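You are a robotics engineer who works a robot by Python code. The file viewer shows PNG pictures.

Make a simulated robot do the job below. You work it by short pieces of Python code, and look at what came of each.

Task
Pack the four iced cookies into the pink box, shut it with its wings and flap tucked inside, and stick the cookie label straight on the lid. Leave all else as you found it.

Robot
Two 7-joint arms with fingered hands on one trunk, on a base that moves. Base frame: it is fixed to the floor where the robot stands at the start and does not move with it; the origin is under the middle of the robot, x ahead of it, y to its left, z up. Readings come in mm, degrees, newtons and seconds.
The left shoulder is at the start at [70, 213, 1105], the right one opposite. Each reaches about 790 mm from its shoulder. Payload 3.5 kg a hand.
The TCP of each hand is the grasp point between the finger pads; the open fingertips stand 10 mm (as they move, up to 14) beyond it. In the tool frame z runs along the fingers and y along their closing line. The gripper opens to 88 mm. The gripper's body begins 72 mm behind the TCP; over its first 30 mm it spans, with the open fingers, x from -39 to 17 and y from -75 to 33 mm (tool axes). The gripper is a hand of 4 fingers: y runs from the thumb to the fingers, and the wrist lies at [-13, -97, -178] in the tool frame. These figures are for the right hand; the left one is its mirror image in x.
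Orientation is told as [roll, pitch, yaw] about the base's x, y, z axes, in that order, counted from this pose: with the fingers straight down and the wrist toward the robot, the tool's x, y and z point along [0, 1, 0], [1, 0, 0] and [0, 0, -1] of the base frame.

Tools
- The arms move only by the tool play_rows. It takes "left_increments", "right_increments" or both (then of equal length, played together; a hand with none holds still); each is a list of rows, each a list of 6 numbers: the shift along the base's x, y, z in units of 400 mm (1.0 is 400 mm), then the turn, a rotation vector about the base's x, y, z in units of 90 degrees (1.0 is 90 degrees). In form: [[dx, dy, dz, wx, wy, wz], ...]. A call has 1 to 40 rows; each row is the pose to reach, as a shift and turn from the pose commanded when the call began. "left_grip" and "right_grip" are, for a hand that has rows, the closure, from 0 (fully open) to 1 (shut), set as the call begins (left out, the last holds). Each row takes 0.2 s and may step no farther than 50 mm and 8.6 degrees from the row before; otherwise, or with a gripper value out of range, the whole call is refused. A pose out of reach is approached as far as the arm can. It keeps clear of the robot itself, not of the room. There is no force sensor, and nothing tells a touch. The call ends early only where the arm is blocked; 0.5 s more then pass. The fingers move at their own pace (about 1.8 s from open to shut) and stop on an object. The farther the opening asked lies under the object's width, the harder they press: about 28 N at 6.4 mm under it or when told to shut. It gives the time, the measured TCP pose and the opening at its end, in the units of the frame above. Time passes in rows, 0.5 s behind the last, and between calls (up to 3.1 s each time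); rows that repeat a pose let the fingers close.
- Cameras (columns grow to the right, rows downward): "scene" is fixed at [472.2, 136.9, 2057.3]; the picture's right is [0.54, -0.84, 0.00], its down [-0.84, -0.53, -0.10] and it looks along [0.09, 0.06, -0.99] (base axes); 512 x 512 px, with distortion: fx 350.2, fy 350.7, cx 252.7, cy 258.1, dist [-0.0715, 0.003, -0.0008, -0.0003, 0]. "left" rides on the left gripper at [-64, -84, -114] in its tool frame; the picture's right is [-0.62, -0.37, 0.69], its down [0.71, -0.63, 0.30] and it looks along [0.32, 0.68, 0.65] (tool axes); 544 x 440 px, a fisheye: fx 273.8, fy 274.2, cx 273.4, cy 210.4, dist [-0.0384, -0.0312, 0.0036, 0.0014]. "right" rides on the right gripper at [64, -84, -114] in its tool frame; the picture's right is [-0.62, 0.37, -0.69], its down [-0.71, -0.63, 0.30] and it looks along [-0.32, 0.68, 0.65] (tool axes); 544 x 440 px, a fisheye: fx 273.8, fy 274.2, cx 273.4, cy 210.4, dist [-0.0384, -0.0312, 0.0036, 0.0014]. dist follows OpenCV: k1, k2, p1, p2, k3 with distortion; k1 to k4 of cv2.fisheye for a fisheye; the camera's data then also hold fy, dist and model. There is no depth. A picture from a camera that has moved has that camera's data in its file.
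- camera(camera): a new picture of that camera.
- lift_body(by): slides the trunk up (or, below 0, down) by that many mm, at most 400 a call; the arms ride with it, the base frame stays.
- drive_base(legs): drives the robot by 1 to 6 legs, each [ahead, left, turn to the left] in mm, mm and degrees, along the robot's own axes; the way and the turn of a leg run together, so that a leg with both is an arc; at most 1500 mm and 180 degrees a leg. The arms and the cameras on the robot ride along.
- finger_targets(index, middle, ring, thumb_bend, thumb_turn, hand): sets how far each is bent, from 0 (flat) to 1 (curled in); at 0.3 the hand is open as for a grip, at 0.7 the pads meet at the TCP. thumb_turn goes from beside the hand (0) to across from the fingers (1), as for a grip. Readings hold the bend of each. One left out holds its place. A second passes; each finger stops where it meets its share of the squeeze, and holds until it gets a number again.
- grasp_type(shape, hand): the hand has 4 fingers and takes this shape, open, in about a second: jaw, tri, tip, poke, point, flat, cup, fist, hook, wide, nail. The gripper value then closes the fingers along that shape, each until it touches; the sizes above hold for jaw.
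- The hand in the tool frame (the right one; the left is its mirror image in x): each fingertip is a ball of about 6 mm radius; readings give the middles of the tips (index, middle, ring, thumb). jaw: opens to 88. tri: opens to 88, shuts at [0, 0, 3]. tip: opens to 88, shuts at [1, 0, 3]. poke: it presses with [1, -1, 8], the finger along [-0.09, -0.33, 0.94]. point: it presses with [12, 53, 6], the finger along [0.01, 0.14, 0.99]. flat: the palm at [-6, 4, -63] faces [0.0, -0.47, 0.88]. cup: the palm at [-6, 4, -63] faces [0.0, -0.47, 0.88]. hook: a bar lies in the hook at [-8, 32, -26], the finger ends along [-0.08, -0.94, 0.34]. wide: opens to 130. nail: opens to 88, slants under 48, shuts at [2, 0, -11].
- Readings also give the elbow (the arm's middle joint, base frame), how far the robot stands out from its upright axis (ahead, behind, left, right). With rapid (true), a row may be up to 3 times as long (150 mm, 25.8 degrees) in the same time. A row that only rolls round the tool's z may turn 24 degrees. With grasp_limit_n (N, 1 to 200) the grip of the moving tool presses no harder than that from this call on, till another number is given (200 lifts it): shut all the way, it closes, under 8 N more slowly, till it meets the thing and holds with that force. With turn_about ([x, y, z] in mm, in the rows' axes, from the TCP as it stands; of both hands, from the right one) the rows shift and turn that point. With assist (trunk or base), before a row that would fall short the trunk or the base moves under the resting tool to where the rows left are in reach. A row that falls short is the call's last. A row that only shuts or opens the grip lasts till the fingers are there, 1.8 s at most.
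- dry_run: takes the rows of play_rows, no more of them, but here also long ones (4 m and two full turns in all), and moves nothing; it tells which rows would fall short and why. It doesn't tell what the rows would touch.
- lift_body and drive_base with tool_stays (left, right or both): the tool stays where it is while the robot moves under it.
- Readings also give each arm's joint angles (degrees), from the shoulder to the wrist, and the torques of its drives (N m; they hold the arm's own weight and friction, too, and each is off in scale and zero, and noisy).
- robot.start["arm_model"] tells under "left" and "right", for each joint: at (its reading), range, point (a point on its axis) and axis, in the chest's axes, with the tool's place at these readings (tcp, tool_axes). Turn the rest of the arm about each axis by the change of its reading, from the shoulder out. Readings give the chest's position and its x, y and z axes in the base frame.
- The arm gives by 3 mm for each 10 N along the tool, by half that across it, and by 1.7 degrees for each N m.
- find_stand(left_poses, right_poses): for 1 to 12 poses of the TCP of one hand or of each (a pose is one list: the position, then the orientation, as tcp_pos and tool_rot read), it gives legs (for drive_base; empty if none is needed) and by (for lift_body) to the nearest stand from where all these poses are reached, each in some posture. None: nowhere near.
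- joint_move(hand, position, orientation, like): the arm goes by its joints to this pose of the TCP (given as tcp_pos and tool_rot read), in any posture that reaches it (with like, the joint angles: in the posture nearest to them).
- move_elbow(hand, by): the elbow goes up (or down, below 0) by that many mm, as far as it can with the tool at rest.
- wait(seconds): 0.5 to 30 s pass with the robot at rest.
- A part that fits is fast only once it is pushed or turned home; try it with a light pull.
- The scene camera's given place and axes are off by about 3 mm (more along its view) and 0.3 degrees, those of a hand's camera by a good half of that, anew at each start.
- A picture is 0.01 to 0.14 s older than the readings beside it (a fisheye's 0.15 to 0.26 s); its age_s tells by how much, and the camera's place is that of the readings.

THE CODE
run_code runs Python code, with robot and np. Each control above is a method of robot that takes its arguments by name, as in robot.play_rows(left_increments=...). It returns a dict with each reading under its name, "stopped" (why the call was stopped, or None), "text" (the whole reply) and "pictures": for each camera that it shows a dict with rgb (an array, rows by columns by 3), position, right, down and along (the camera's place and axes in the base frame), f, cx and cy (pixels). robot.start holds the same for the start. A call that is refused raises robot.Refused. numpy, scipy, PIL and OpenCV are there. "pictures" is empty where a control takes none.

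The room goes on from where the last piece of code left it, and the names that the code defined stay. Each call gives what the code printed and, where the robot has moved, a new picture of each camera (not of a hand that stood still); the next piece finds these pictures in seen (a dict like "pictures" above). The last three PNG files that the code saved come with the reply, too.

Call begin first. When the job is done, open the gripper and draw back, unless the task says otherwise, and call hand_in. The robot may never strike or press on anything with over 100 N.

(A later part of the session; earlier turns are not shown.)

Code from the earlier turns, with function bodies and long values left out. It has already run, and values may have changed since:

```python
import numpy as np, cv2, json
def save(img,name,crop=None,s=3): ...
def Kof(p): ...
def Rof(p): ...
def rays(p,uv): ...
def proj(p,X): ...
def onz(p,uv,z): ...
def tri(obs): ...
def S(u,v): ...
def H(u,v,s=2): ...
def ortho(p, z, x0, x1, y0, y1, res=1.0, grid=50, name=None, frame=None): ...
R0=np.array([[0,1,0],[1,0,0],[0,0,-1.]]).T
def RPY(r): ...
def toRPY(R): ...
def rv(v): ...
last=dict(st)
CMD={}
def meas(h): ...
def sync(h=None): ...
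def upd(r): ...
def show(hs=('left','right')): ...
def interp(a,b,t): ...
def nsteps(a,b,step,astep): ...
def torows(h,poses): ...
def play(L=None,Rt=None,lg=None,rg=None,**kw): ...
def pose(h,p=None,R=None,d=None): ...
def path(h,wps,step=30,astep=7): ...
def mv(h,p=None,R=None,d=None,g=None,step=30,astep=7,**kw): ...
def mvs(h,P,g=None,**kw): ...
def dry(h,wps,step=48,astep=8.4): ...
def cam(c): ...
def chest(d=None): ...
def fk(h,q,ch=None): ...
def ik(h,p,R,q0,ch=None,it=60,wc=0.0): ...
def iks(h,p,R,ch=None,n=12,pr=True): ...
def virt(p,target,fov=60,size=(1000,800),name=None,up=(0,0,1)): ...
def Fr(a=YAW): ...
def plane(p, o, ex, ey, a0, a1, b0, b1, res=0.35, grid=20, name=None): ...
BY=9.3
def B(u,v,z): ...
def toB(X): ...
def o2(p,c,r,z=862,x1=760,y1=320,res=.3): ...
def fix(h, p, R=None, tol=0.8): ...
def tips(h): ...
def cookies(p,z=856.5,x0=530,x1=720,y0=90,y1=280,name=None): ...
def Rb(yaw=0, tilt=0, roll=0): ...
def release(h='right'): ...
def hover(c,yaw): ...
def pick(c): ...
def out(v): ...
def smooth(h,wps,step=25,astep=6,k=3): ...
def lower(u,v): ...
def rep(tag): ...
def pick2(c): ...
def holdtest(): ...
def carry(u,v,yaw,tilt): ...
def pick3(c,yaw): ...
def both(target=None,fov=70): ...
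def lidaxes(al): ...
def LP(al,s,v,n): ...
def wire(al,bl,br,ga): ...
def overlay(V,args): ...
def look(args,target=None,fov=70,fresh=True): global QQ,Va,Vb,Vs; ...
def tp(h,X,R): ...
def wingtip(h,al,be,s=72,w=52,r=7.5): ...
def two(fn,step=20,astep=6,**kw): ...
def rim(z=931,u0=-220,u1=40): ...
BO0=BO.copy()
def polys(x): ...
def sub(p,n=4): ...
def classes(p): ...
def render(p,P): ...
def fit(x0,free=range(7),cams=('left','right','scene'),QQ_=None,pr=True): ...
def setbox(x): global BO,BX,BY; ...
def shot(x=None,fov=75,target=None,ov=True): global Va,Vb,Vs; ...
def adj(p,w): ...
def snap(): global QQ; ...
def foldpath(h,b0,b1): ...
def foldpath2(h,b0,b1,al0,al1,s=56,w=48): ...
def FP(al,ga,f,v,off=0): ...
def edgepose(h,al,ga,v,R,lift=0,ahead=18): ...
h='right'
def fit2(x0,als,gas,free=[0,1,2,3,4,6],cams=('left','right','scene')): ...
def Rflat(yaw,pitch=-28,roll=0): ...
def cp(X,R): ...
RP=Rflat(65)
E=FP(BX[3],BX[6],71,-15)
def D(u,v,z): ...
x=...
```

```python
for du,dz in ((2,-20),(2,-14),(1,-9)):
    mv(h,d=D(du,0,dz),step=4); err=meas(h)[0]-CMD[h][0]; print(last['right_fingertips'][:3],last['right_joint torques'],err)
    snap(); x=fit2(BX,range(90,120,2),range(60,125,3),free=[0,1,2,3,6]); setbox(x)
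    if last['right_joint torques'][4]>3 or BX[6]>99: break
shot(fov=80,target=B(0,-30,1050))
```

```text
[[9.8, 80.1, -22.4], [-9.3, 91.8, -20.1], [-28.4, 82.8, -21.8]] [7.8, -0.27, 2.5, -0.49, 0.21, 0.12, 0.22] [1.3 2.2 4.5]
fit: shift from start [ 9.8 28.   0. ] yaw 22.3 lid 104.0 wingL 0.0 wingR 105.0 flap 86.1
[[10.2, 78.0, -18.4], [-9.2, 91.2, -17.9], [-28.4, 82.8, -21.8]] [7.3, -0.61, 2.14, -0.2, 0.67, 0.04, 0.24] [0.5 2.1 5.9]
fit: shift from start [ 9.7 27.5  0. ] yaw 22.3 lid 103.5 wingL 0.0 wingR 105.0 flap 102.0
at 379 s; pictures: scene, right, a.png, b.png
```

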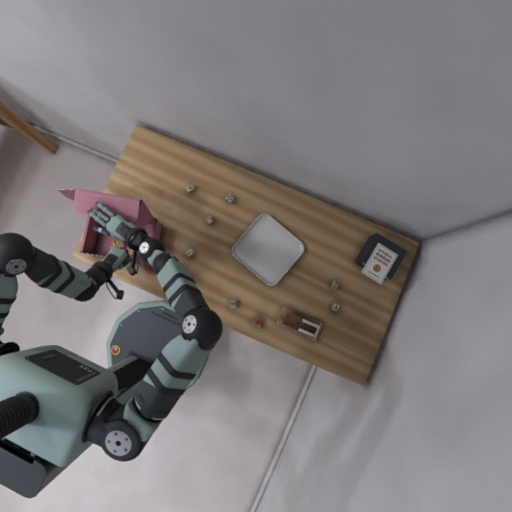

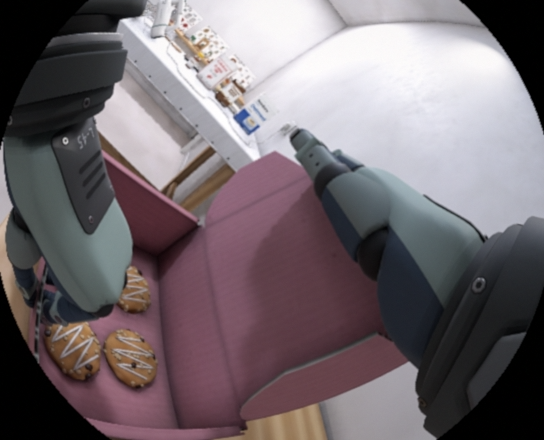

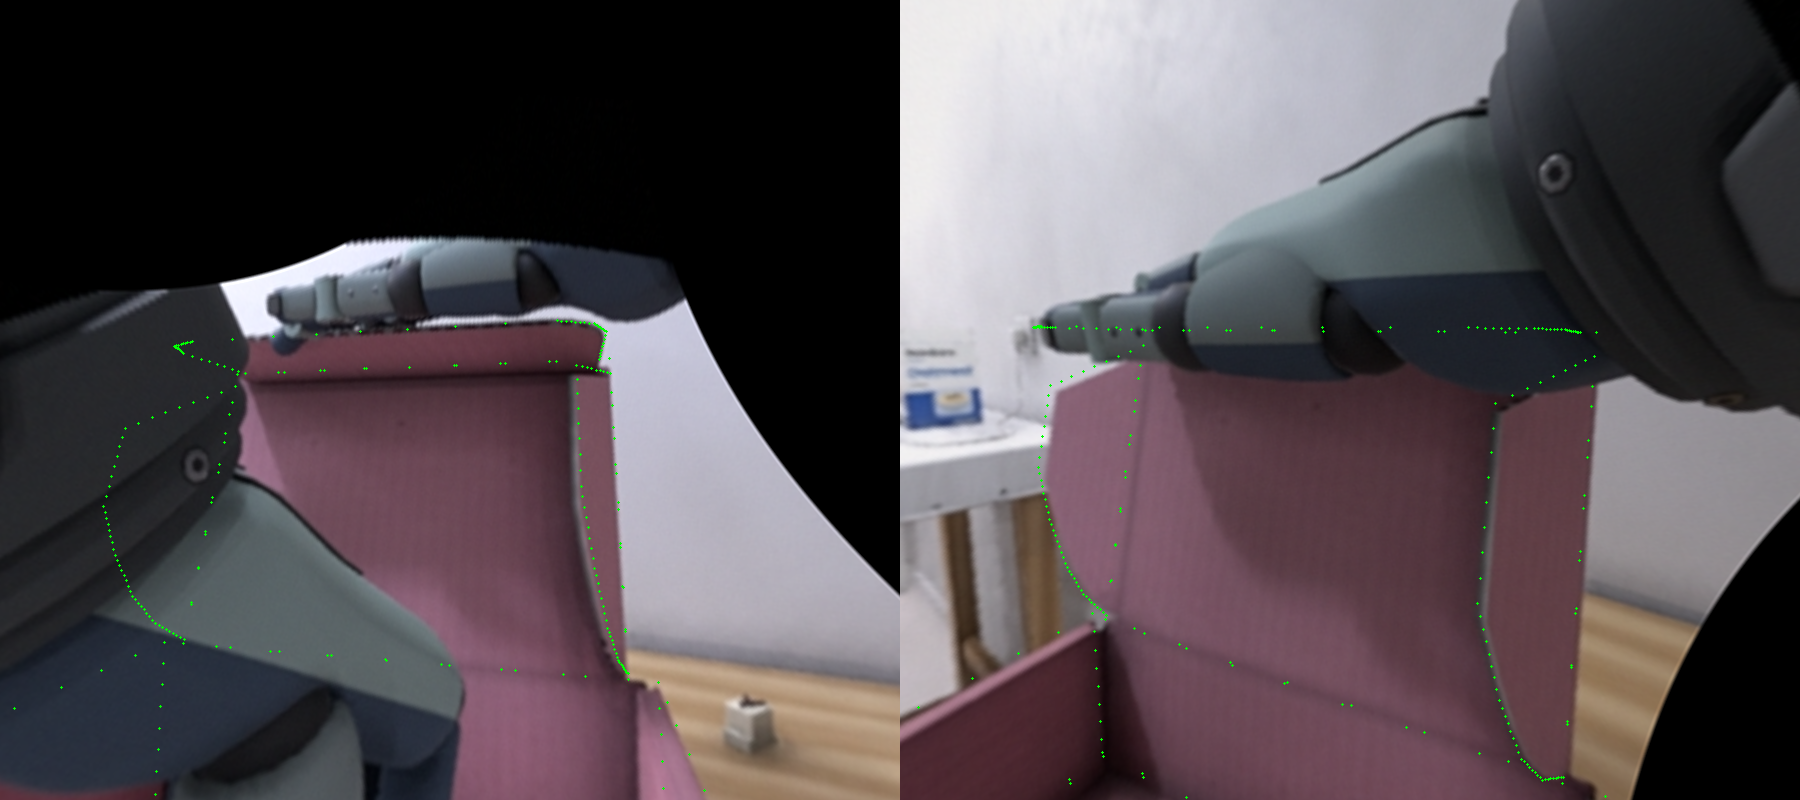

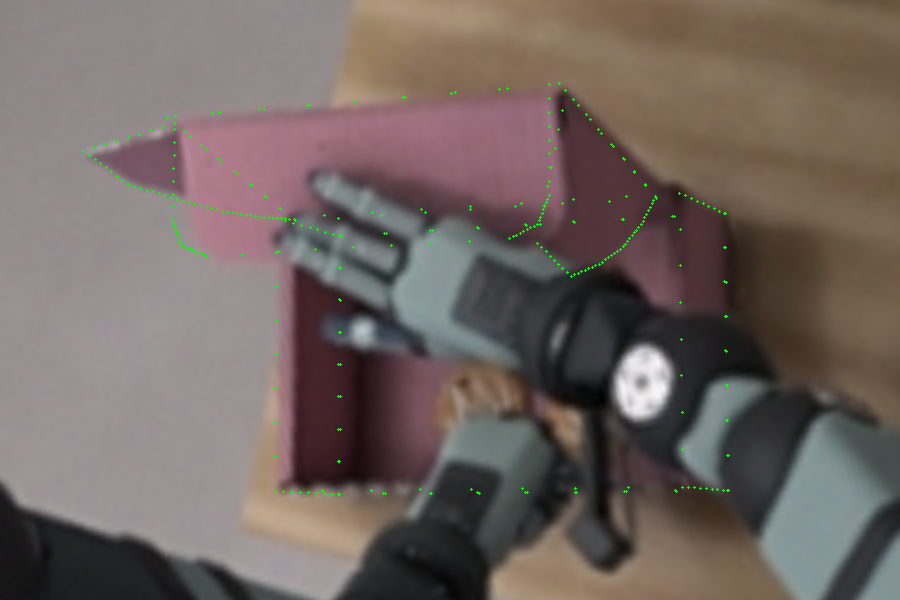

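```python
mvs(h,path(h,[pose(h,d=D(-3,0,70))],6)); mvs(h,path(h,[pose(h,d=D(-30,-230,0))],25)); upd(robot.wait(seconds=1))
snap(); x=fit2(BX,range(84,112,2),range(40,100,3),free=[0,1,2,3,6]); setbox(x); shot(fov=80,target=B(-20,0,1020)); print(last['right_joint torques'])
```

```text
fit: shift from start [ 9.8 28.   0. ] yaw 22.5 lid 98.5 wingL 0.0 wingR 105.0 flap 81.1
[8.25, -2.05, 4.38, -0.8, -1.3, -0.08, 0.07]
at 386 s; pictures: scene, right, a.png, b.png
```

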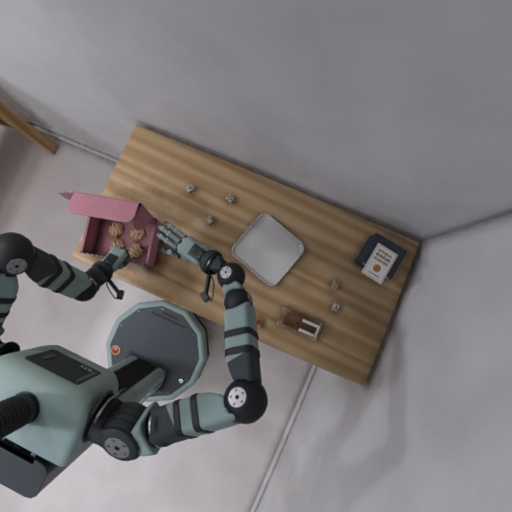

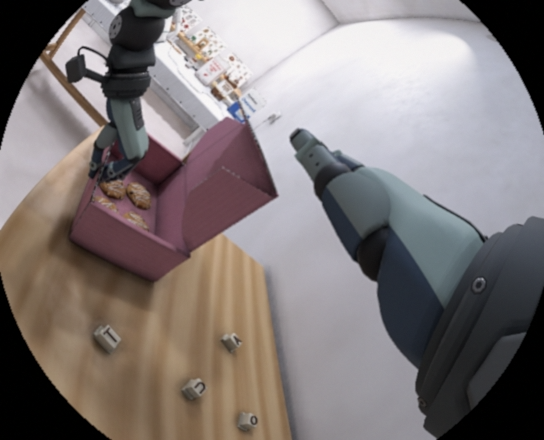

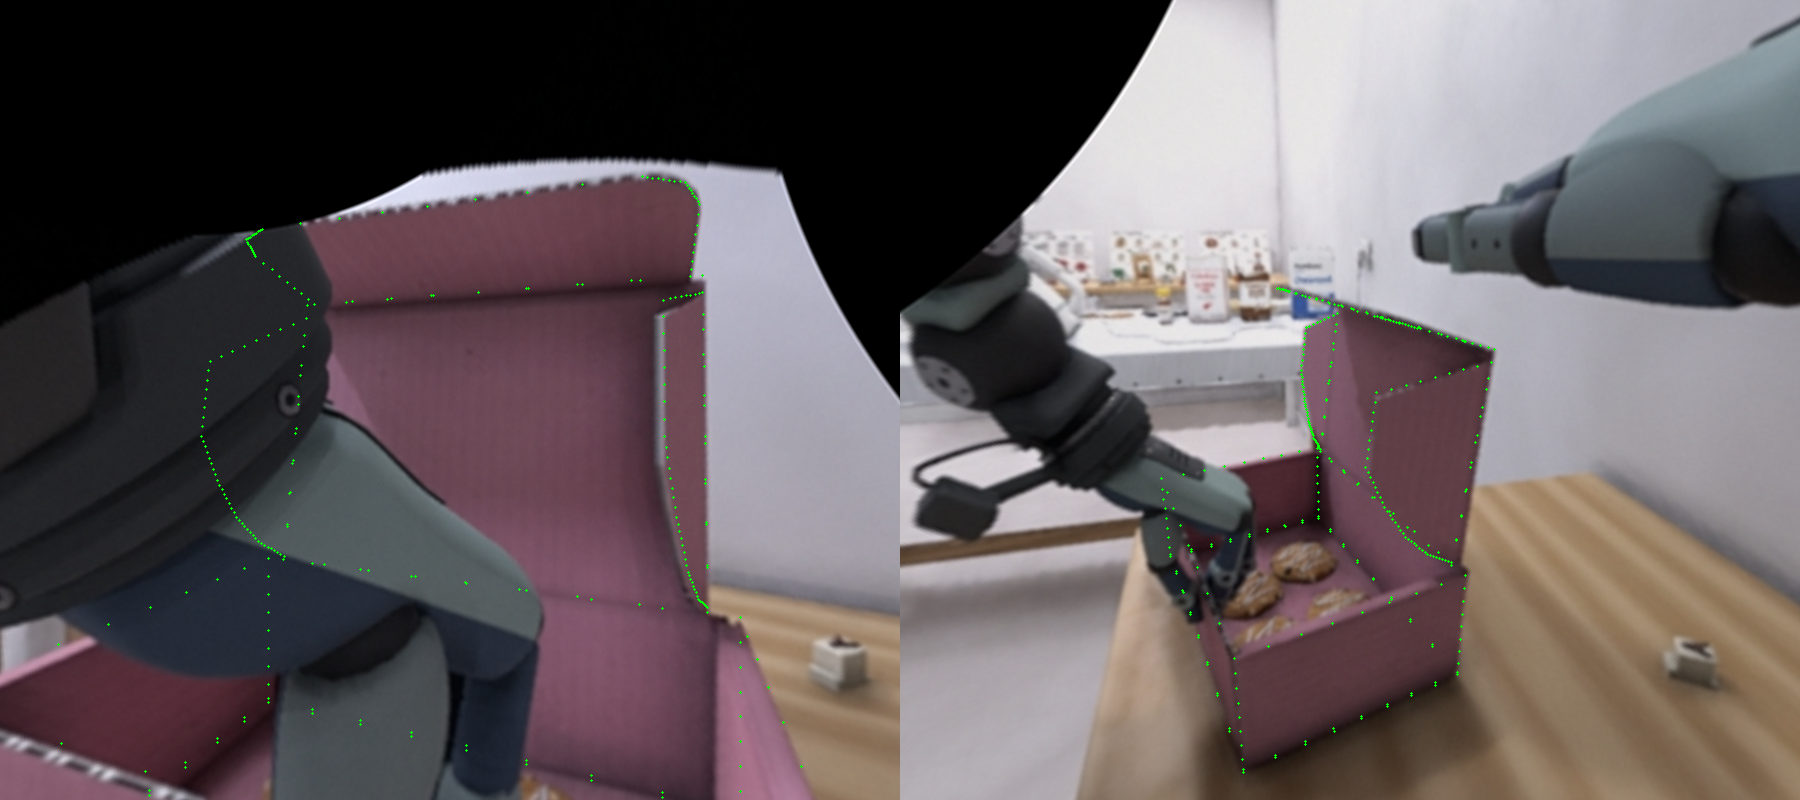

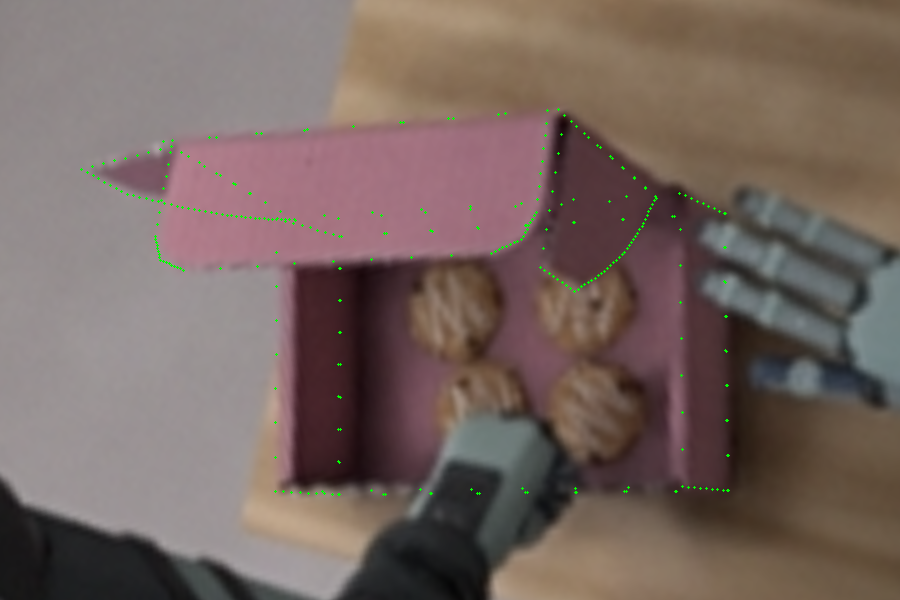

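```python
def B0(u,v,z): return BO0+Fr(9.3)@np.array([u,v,z],float)
def toB0(X): return (np.asarray(X)-BO0)@Fr(9.3)
def R0b(yaw=0,tilt=0): return Fr(9.3)@rv([0,-tilt,0])@rv([0,0,yaw])@R0
mv('left',d=[0,0,4],step=2); mvs('left',[CMD['left']]*5,g=0.55,grasp_limit_n=200)
mv('left',d=[0,0,75],step=15); mv('left',B0(-130,60,985),R0b(-30))
upd(robot.grasp_type(shape='jaw',hand='right'))
W=[(B0(-120,-330,1050),R0b(40)),(B0(-135,-205,975),R0b(10))]
r=dry('right',W); show()
mvs('right',path('right',W),g=0.5)
upd(robot.drive_base(legs=[[0,240,0]])); upd(robot.wait(seconds=1)); sync(); show(); print(toB0(np.r_[last['robot x, y, heading'][:2],0]))
snap(); x=fit(BX,free=[0,1,2,3,6]); setbox(x); rim(932,-200,40)
```

```text
every row is in reach
right fingertips at the last pose, as now bent (base frame): [[397.0, 417.0, 974.0], [403.0, 404.0, 973.0], [409.0, 392.0, 977.0], [306.0, 387.0, 973.0]]
left [311.4 657.6 985.5] [ -0.2   0.1 -20.7] w 40.3 err [-0.7  1.6  0.5] elbow [111.3, 860.3, 1384.4] q [137.7, 45.4, 16.5, 138.3, 14.2, 24.6, -55.8]
right [ 474.5  381.8 1084.4] [  0.  -27.9  87.5] w 81.6 err [1.9 3.4 2. ] elbow [275.7, 38.2, 1323.7] q [117.4, 48.7, 40.4, 98.2, -9.1, -35.3, -90.9]
left [274.2 895.4 984.3] [ -0.2   0.  -20.9] w 40.3 err [0. 0. 0.] elbow [78.1, 1102.7, 1384.4] q [136.8, 46.1, 17.3, 138.1, 14.8, 24.8, -56.2]
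right [315.1 632.8 977.8] [-0.2  0.2 19.2] w 43.9 err [0. 0. 0.] elbow [264.9, 472.5, 1406.1] q [125.9, 7.3, 41.7, 136.3, 46.0, 35.8, 15.5]
[-527.   120.1    0. ]
fit: shift from start [ 9.4 25.9  0. ] yaw 21.6 lid 97.5 wingL 0.0 wingR 105.0 flap 80.2
at 400 s; pictures: scene, right, left, a.png
```

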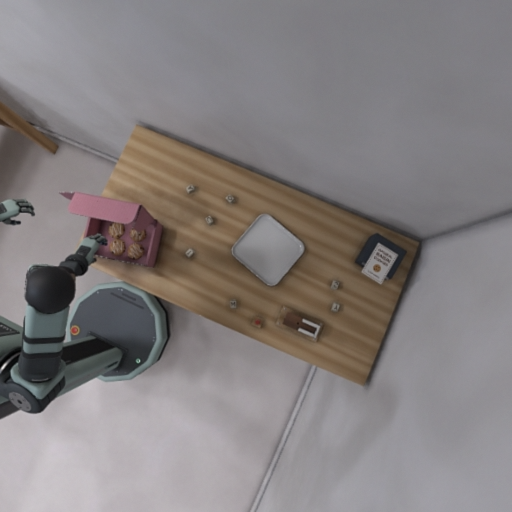

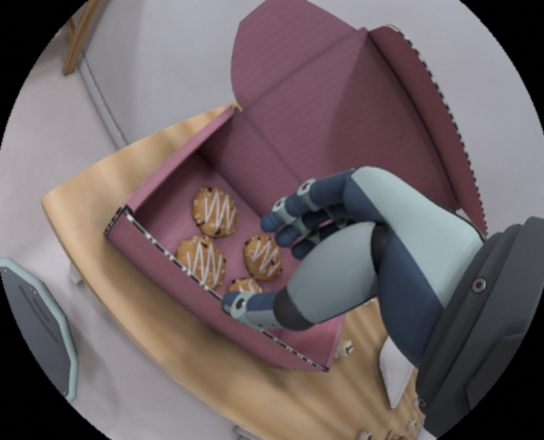

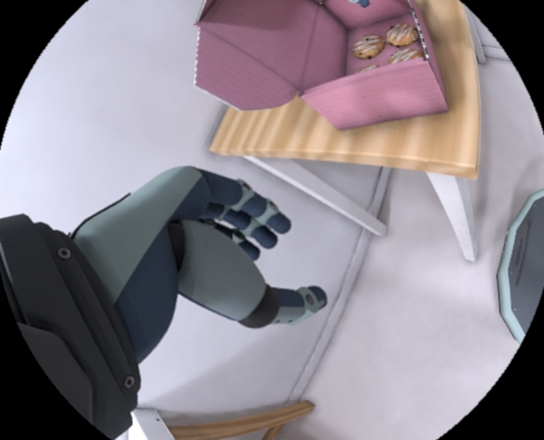

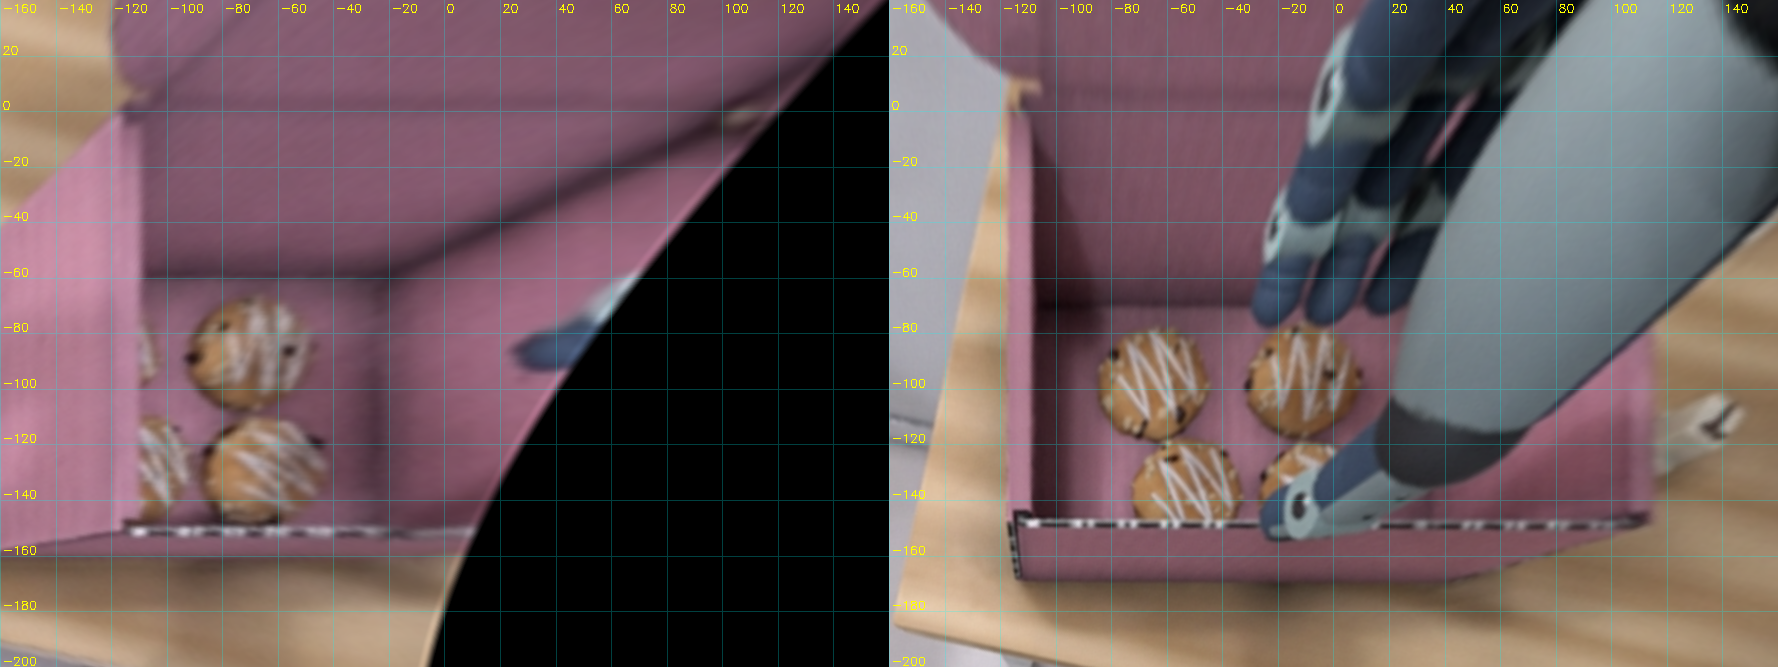

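```python
upd(robot.grasp_type(shape='point',hand='left')); upd(robot.wait(seconds=1)); upd(robot.finger_targets(index=0.0,hand='left')); upd(robot.wait(seconds=0.5)); print(last['left_fingertips'])
W=[(B(-149,42,965),Rb(0)),(B(-149,42,908),Rb(0))]
goal=(B0(18-149,-8+42,908),R0b(-2))
r=dry('right',W+[goal])
if 'every row' in r['text']:
    mvs('right',path('right',W,15)); mvs('right',[CMD['right']]*8,g=1.0,grasp_limit_n=20)
    mvs('right',path('right',[goal],4,1.5)); show(['right']); print(last['right_fingertips'])
    mv('left',B0(-70,310,1010),R0b(-75))
    snap(); x=BX.copy(); x[:2]=B0(18,-8,0)[:2]; x[2]=9.3; x=fit(x,free=[0,1,2,3,6]); setbox(x); shot()
```

```text
[[-10.0, 80.6, -20.0], [8.1, -5.7, -48.2], [21.3, -7.8, -53.1], [-15.2, 26.3, -21.7]]
every row is in reach
right fingertips at the last pose, as now bent (base frame): [[342.0, 638.0, 903.0], [344.0, 624.0, 904.0], [345.0, 611.0, 907.0], [286.0, 626.0, 903.0]]
right [315.6 629.9 905.7] [-0.2 -0.2  7.3] w 0.0 err [ 0.3 -0.3 -2.3] elbow [285.0, 528.8, 1332.2] q [111.4, -3.5, 38.3, 127.6, 56.3, 41.4, 36.9]
[[5.0, 2.8, 4.0], [-9.0, 3.9, 3.6], [-22.8, 3.0, -0.1], [1.1, -6.3, 2.2]]
fit: shift from start [ 14.4 -17.8   0. ] yaw 6.2 lid 96.6 wingL 0.0 wingR 105.0 flap 80.2
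at 415 s; pictures: scene, right, left, a.png, b.png
```

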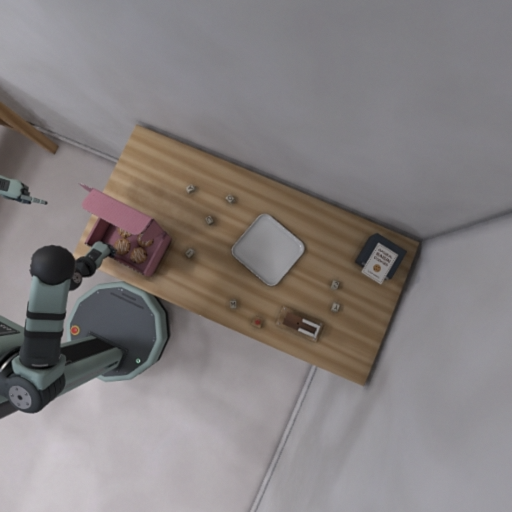

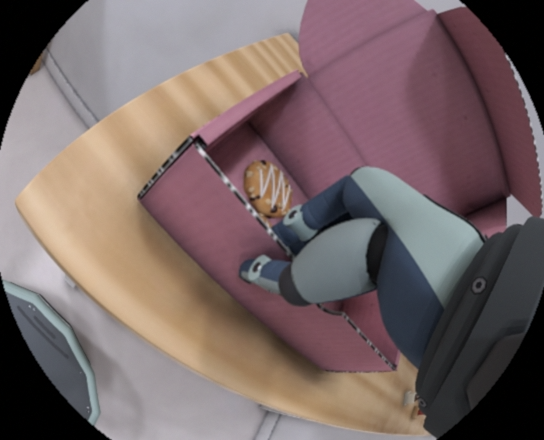

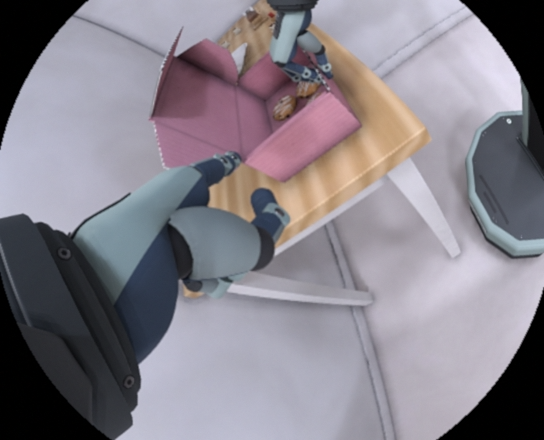

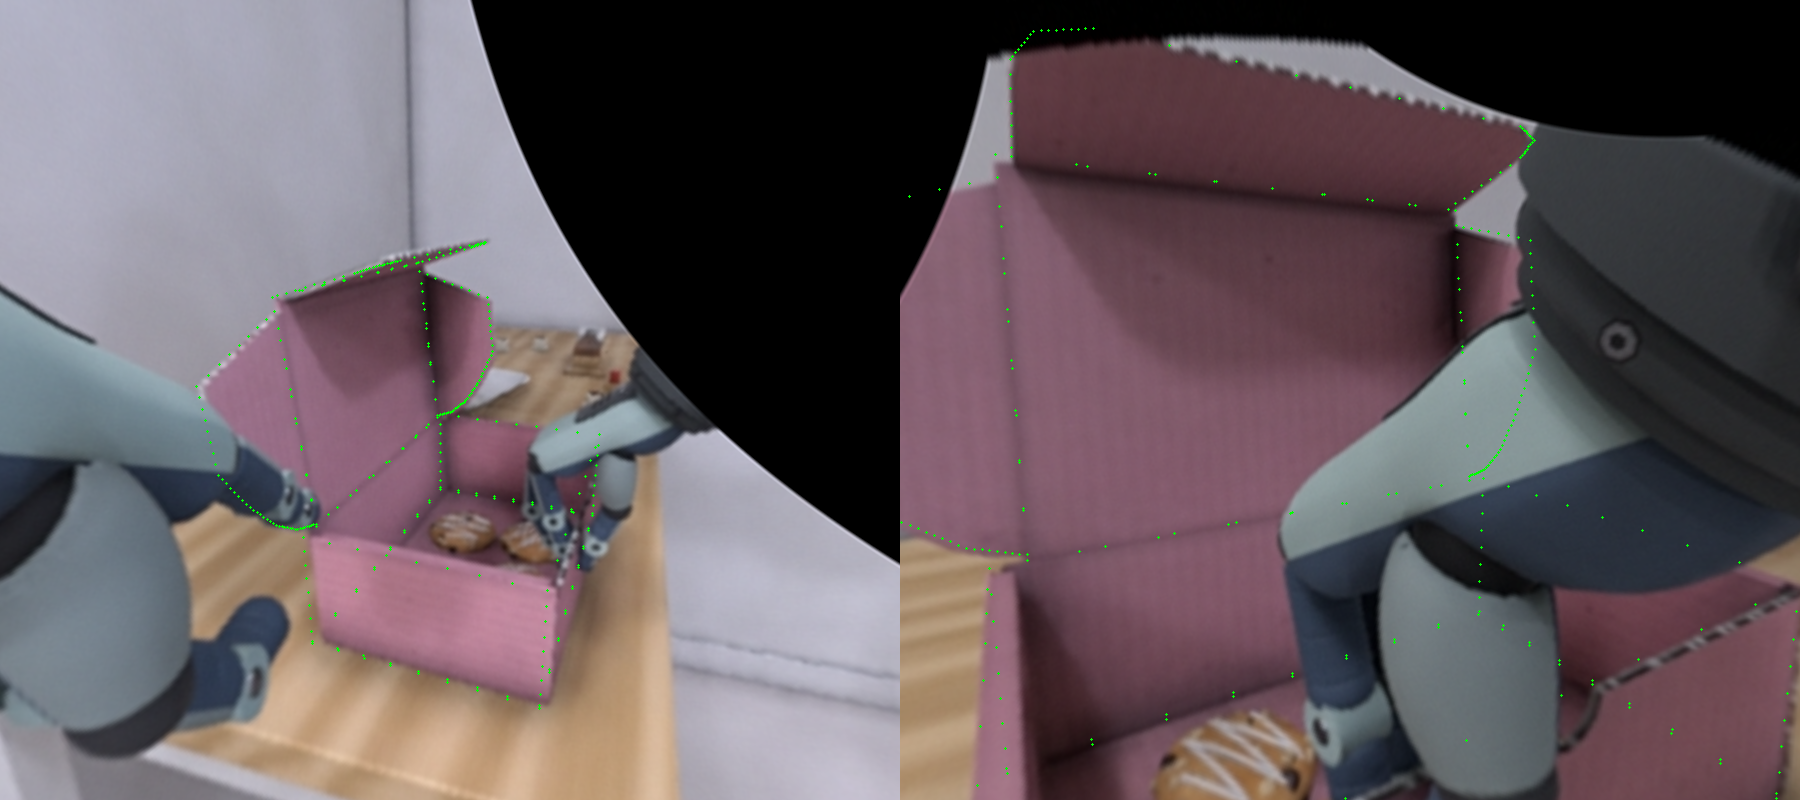

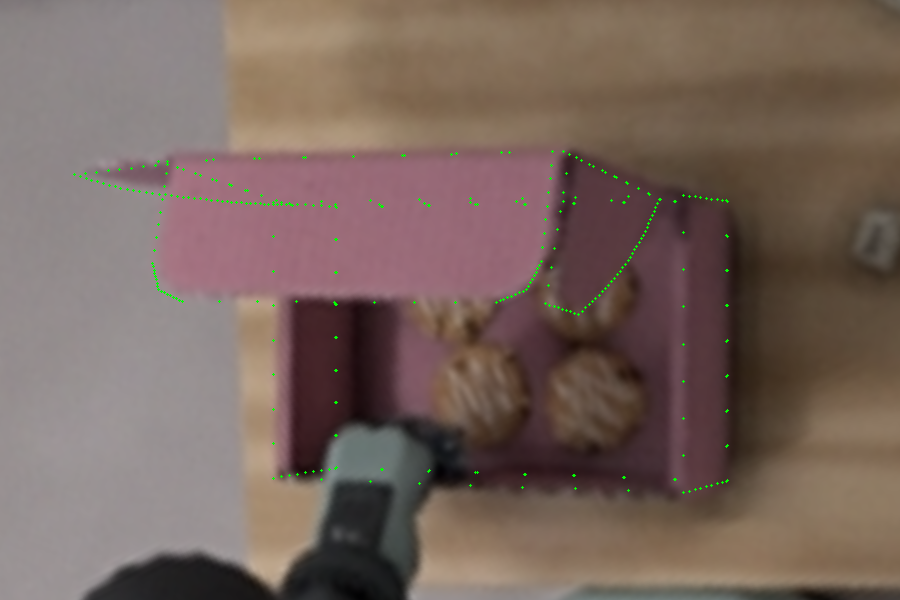

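```python
mv('right',d=[0,0,-7],step=2,g=1.0,grasp_limit_n=24); show(['right']); print(last['right_joint torques'])
h='left'
def wp(al,b,s=70,w=52,r=7.5,yw=86): return tp('left',wingtip('left',al,b,s=s,w=w,r=r),Rb(-yw,5))
W=[wp(96.6,0,w=120,r=22),wp(96.6,0,r=20)]
P=[wp(np.interp(b,[-5,25,60,100],[96.6,88,87,88]),b,s=np.interp(b,[30,90],[68,78]),w=np.interp(b,[30,90],[53,48])) for b in range(-5,96,5)]
r=dry(h,W+[P[-1]])
if 'every row' in r['text']:
    mvs(h,path(h,W)); mvs(h,path(h,P)); show([h]); print(last['left_fingertips'][0],last['left_joint torques'])
    snap(); x=BX.copy(); x[3]=89; x[4]=92; x=fit(x,free=[0,1,2,3,4,6]); setbox(x); shot(fov=80)
```

```text
right [315.4 630.2 903.6] [-0.2 -0.5  7.3] w 0.0 err [0.1 0.  2.6] elbow [286.2, 528.3, 1330.9] q [110.4, -2.9, 38.8, 127.1, 57.3, 42.0, 36.5]
[4.63, -0.35, 1.56, 0.99, -0.55, -0.38, 0.09]
every row is in reach
left fingertips at the last pose, as now bent (base frame): [[407.0, 703.0, 1007.0], [406.0, 792.0, 1036.0], [418.0, 796.0, 1042.0], [392.0, 756.0, 1008.0]]
left [404.5 783.4 989.7] [  4.9  -0.7 -79.5] w 43.1 err [ 2.5 -2.6  2.5] elbow [191.5, 996.2, 1358.1] q [117.3, 20.7, 33.2, 94.2, 0.8, -24.6, -92.8]
[-14.4, 83.4, -25.0] [13.76, -0.7, 2.83, -0.42, -0.29, -0.42, -0.05]
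fit: shift from start [ 10.1 -16.1   0. ] yaw 6.9 lid 57.5 wingL 10.4 wingR 105.0 flap 70.3
at 423 s; pictures: scene, left, a.png, b.png
```

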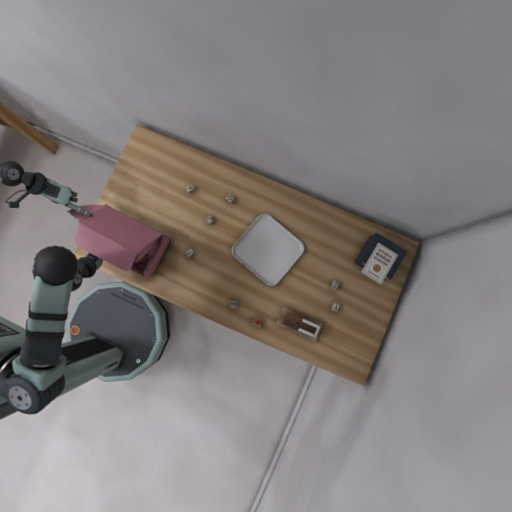

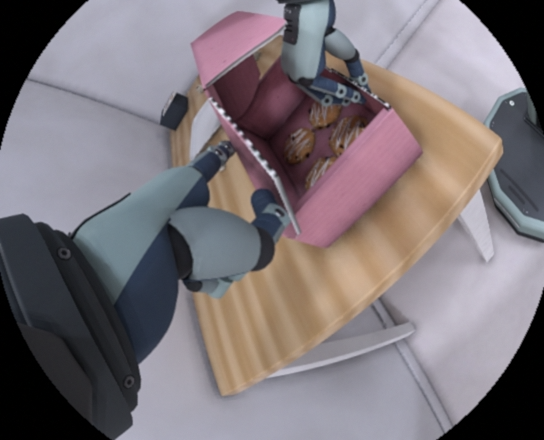

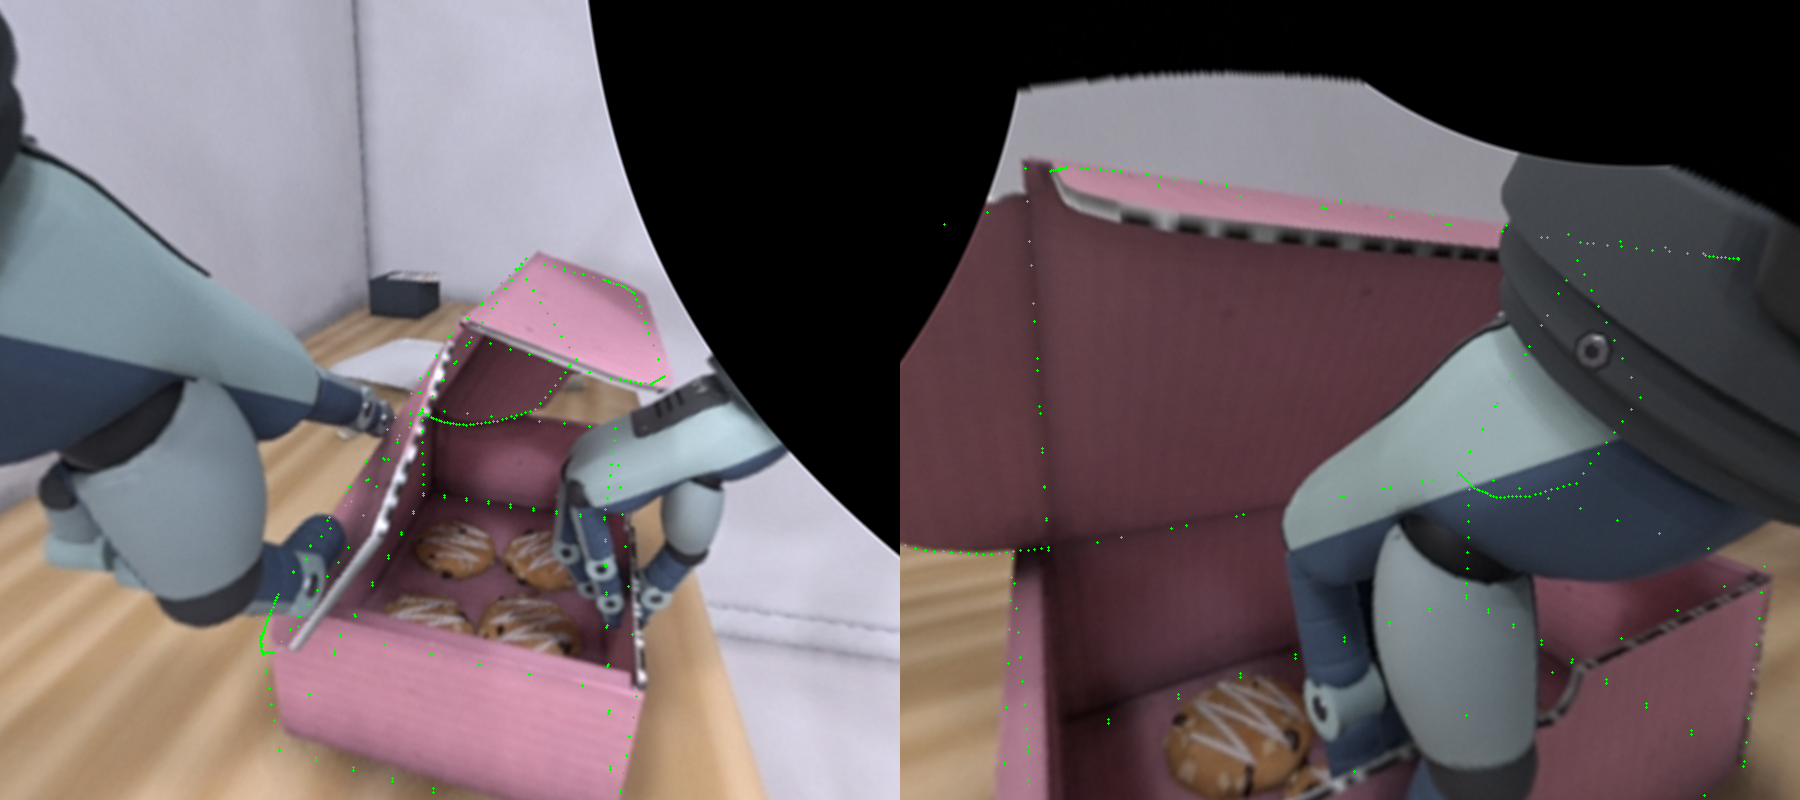

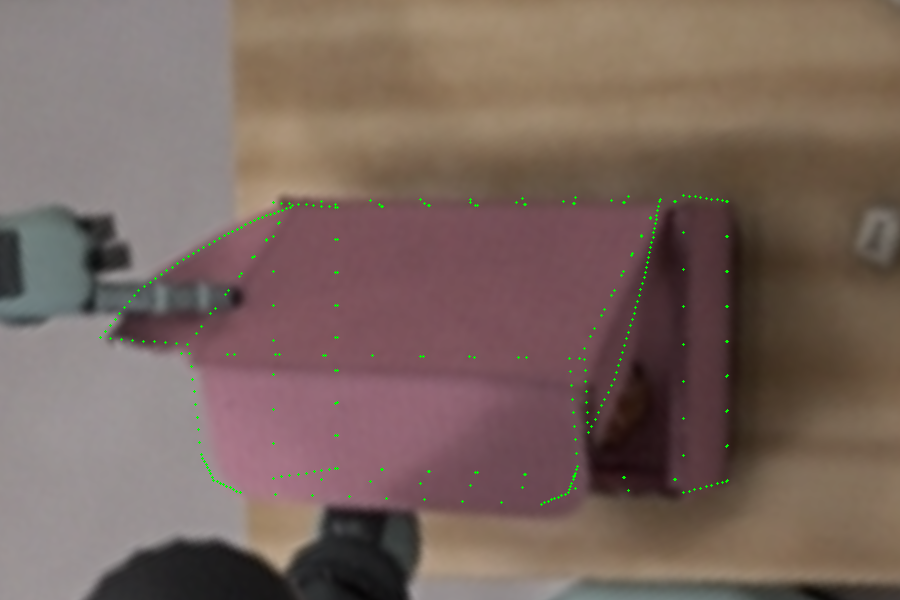

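```python
mvs(h,path(h,[pose(h,d=D(30,10,10)),pose(h,d=D(75,60,10)),pose(h,d=D(75,120,10))],6)); upd(robot.wait(seconds=1))
snap(); BX[4]=10; x=fit2(BX,range(56,100,2),range(66,90,3),free=[0,1,2,3,4,6]); setbox(x); shot(fov=80); show()
```

```text
fit: shift from start [ 12.6 -16.5   0. ] yaw 6.3 lid 74.2 wingL 10.8 wingR 105.0 flap 75.3
left [463.1 912.  997.5] [  4.9  -0.5 -79.9] w 39.7 err [ 0.9 -2.1  0.3] elbow [185.6, 1024.4, 1328.0] q [111.6, 25.4, 27.1, 68.7, -4.9, -48.2, -99.0]
right [315.4 628.7 903.5] [-0.2 -0.2  7.4] w 0.0 err [ 0.1 -1.5  2.5] elbow [287.2, 527.7, 1331.6] q [110.1, -3.0, 38.6, 126.9, 57.2, 42.3, 36.3]
at 430 s; pictures: scene, left, a.png, b.png
```

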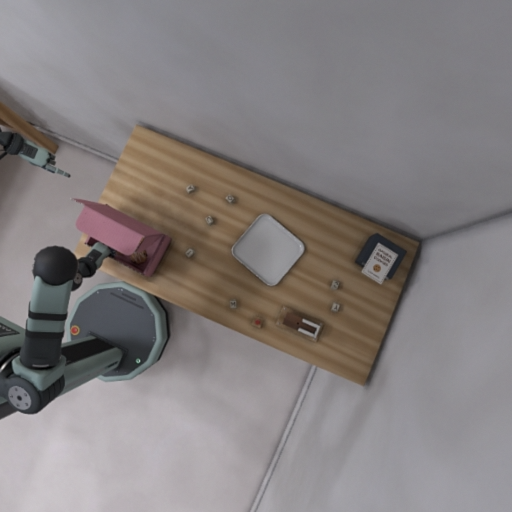

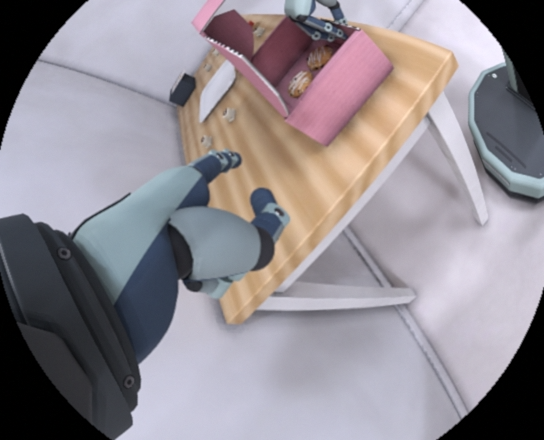

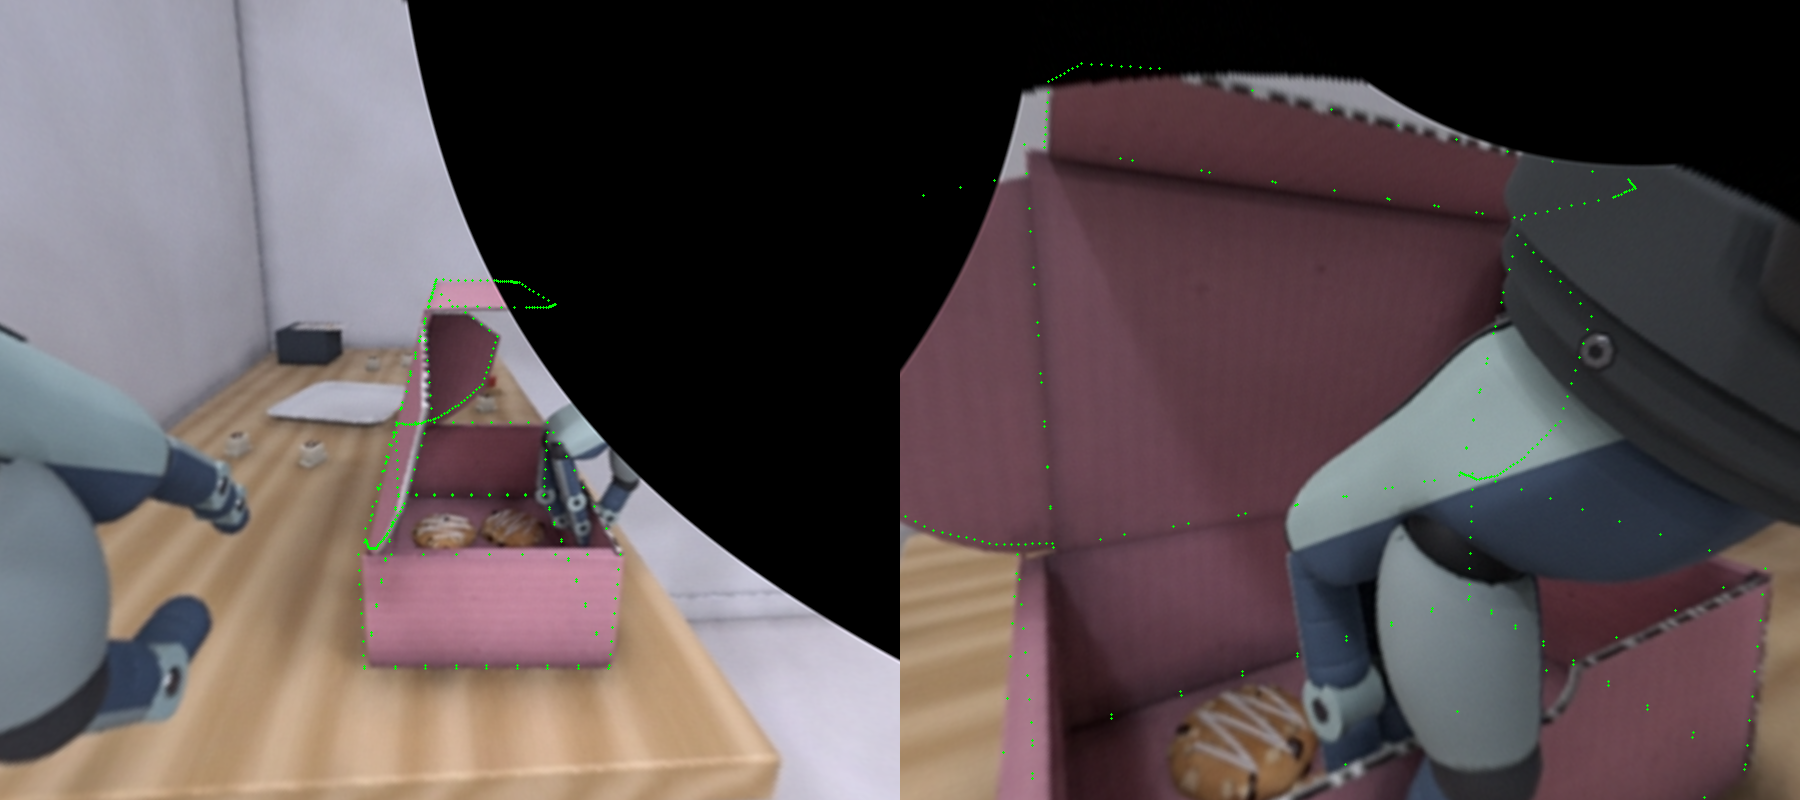

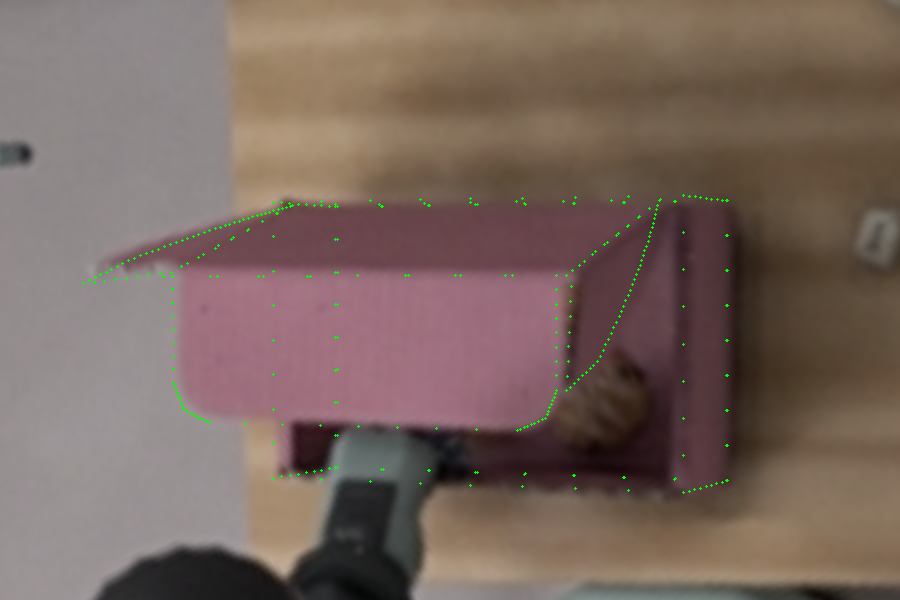

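```python
RL=Rb(-35,0)
def lt(al,n=7.5): return tp('left',LP(al,108,86,n),RL)
W=[tp('left',B(-40,270,1040),Rb(-70)),tp('left',B(-95,190,1030),RL),tp('left',B(-75,100,1025),RL),lt(74,18)]
P=[lt(a) for a in range(75,119,4)]
r=dry(h,W+[P[-1]])
if 'every row' in r['text']:
    mvs(h,path(h,W)); mvs(h,path(h,P)); print(last['left_fingertips'][0])
    snap(); x=fit2(BX,range(96,126,2),range(66,90,3),free=[0,1,2,3,4,6])
    mvs(h,path(h,[lt(a) for a in range(110,84,-5)]+[tp('left',B(-70,200,1020),Rb(-55)),tp('left',B(-20,240,990),Rb(-86,5))]))
    snap(); x=fit2(x,range(86,126,2),range(66,90,3),free=[0,1,2,3,4,6]); setbox(x); shot(fov=80)
```

```text
every row is in reach
left fingertips at the last pose, as now bent (base frame): [[495.0, 693.0, 1032.0], [429.0, 750.0, 1060.0], [433.0, 762.0, 1065.0], [446.0, 714.0, 1034.0]]
[-6.8, 75.0, -15.0]
fit: shift from start [ 12.9 -17.5   0. ] yaw 5.9 lid 113.5 wingL 9.2 wingR 105.0 flap 78.9
fit: shift from start [ 12.9 -18.    0. ] yaw 5.9 lid 100.0 wingL 9.2 wingR 105.0 flap 80.1
at 441 s; pictures: scene, left, a.png, b.png
```

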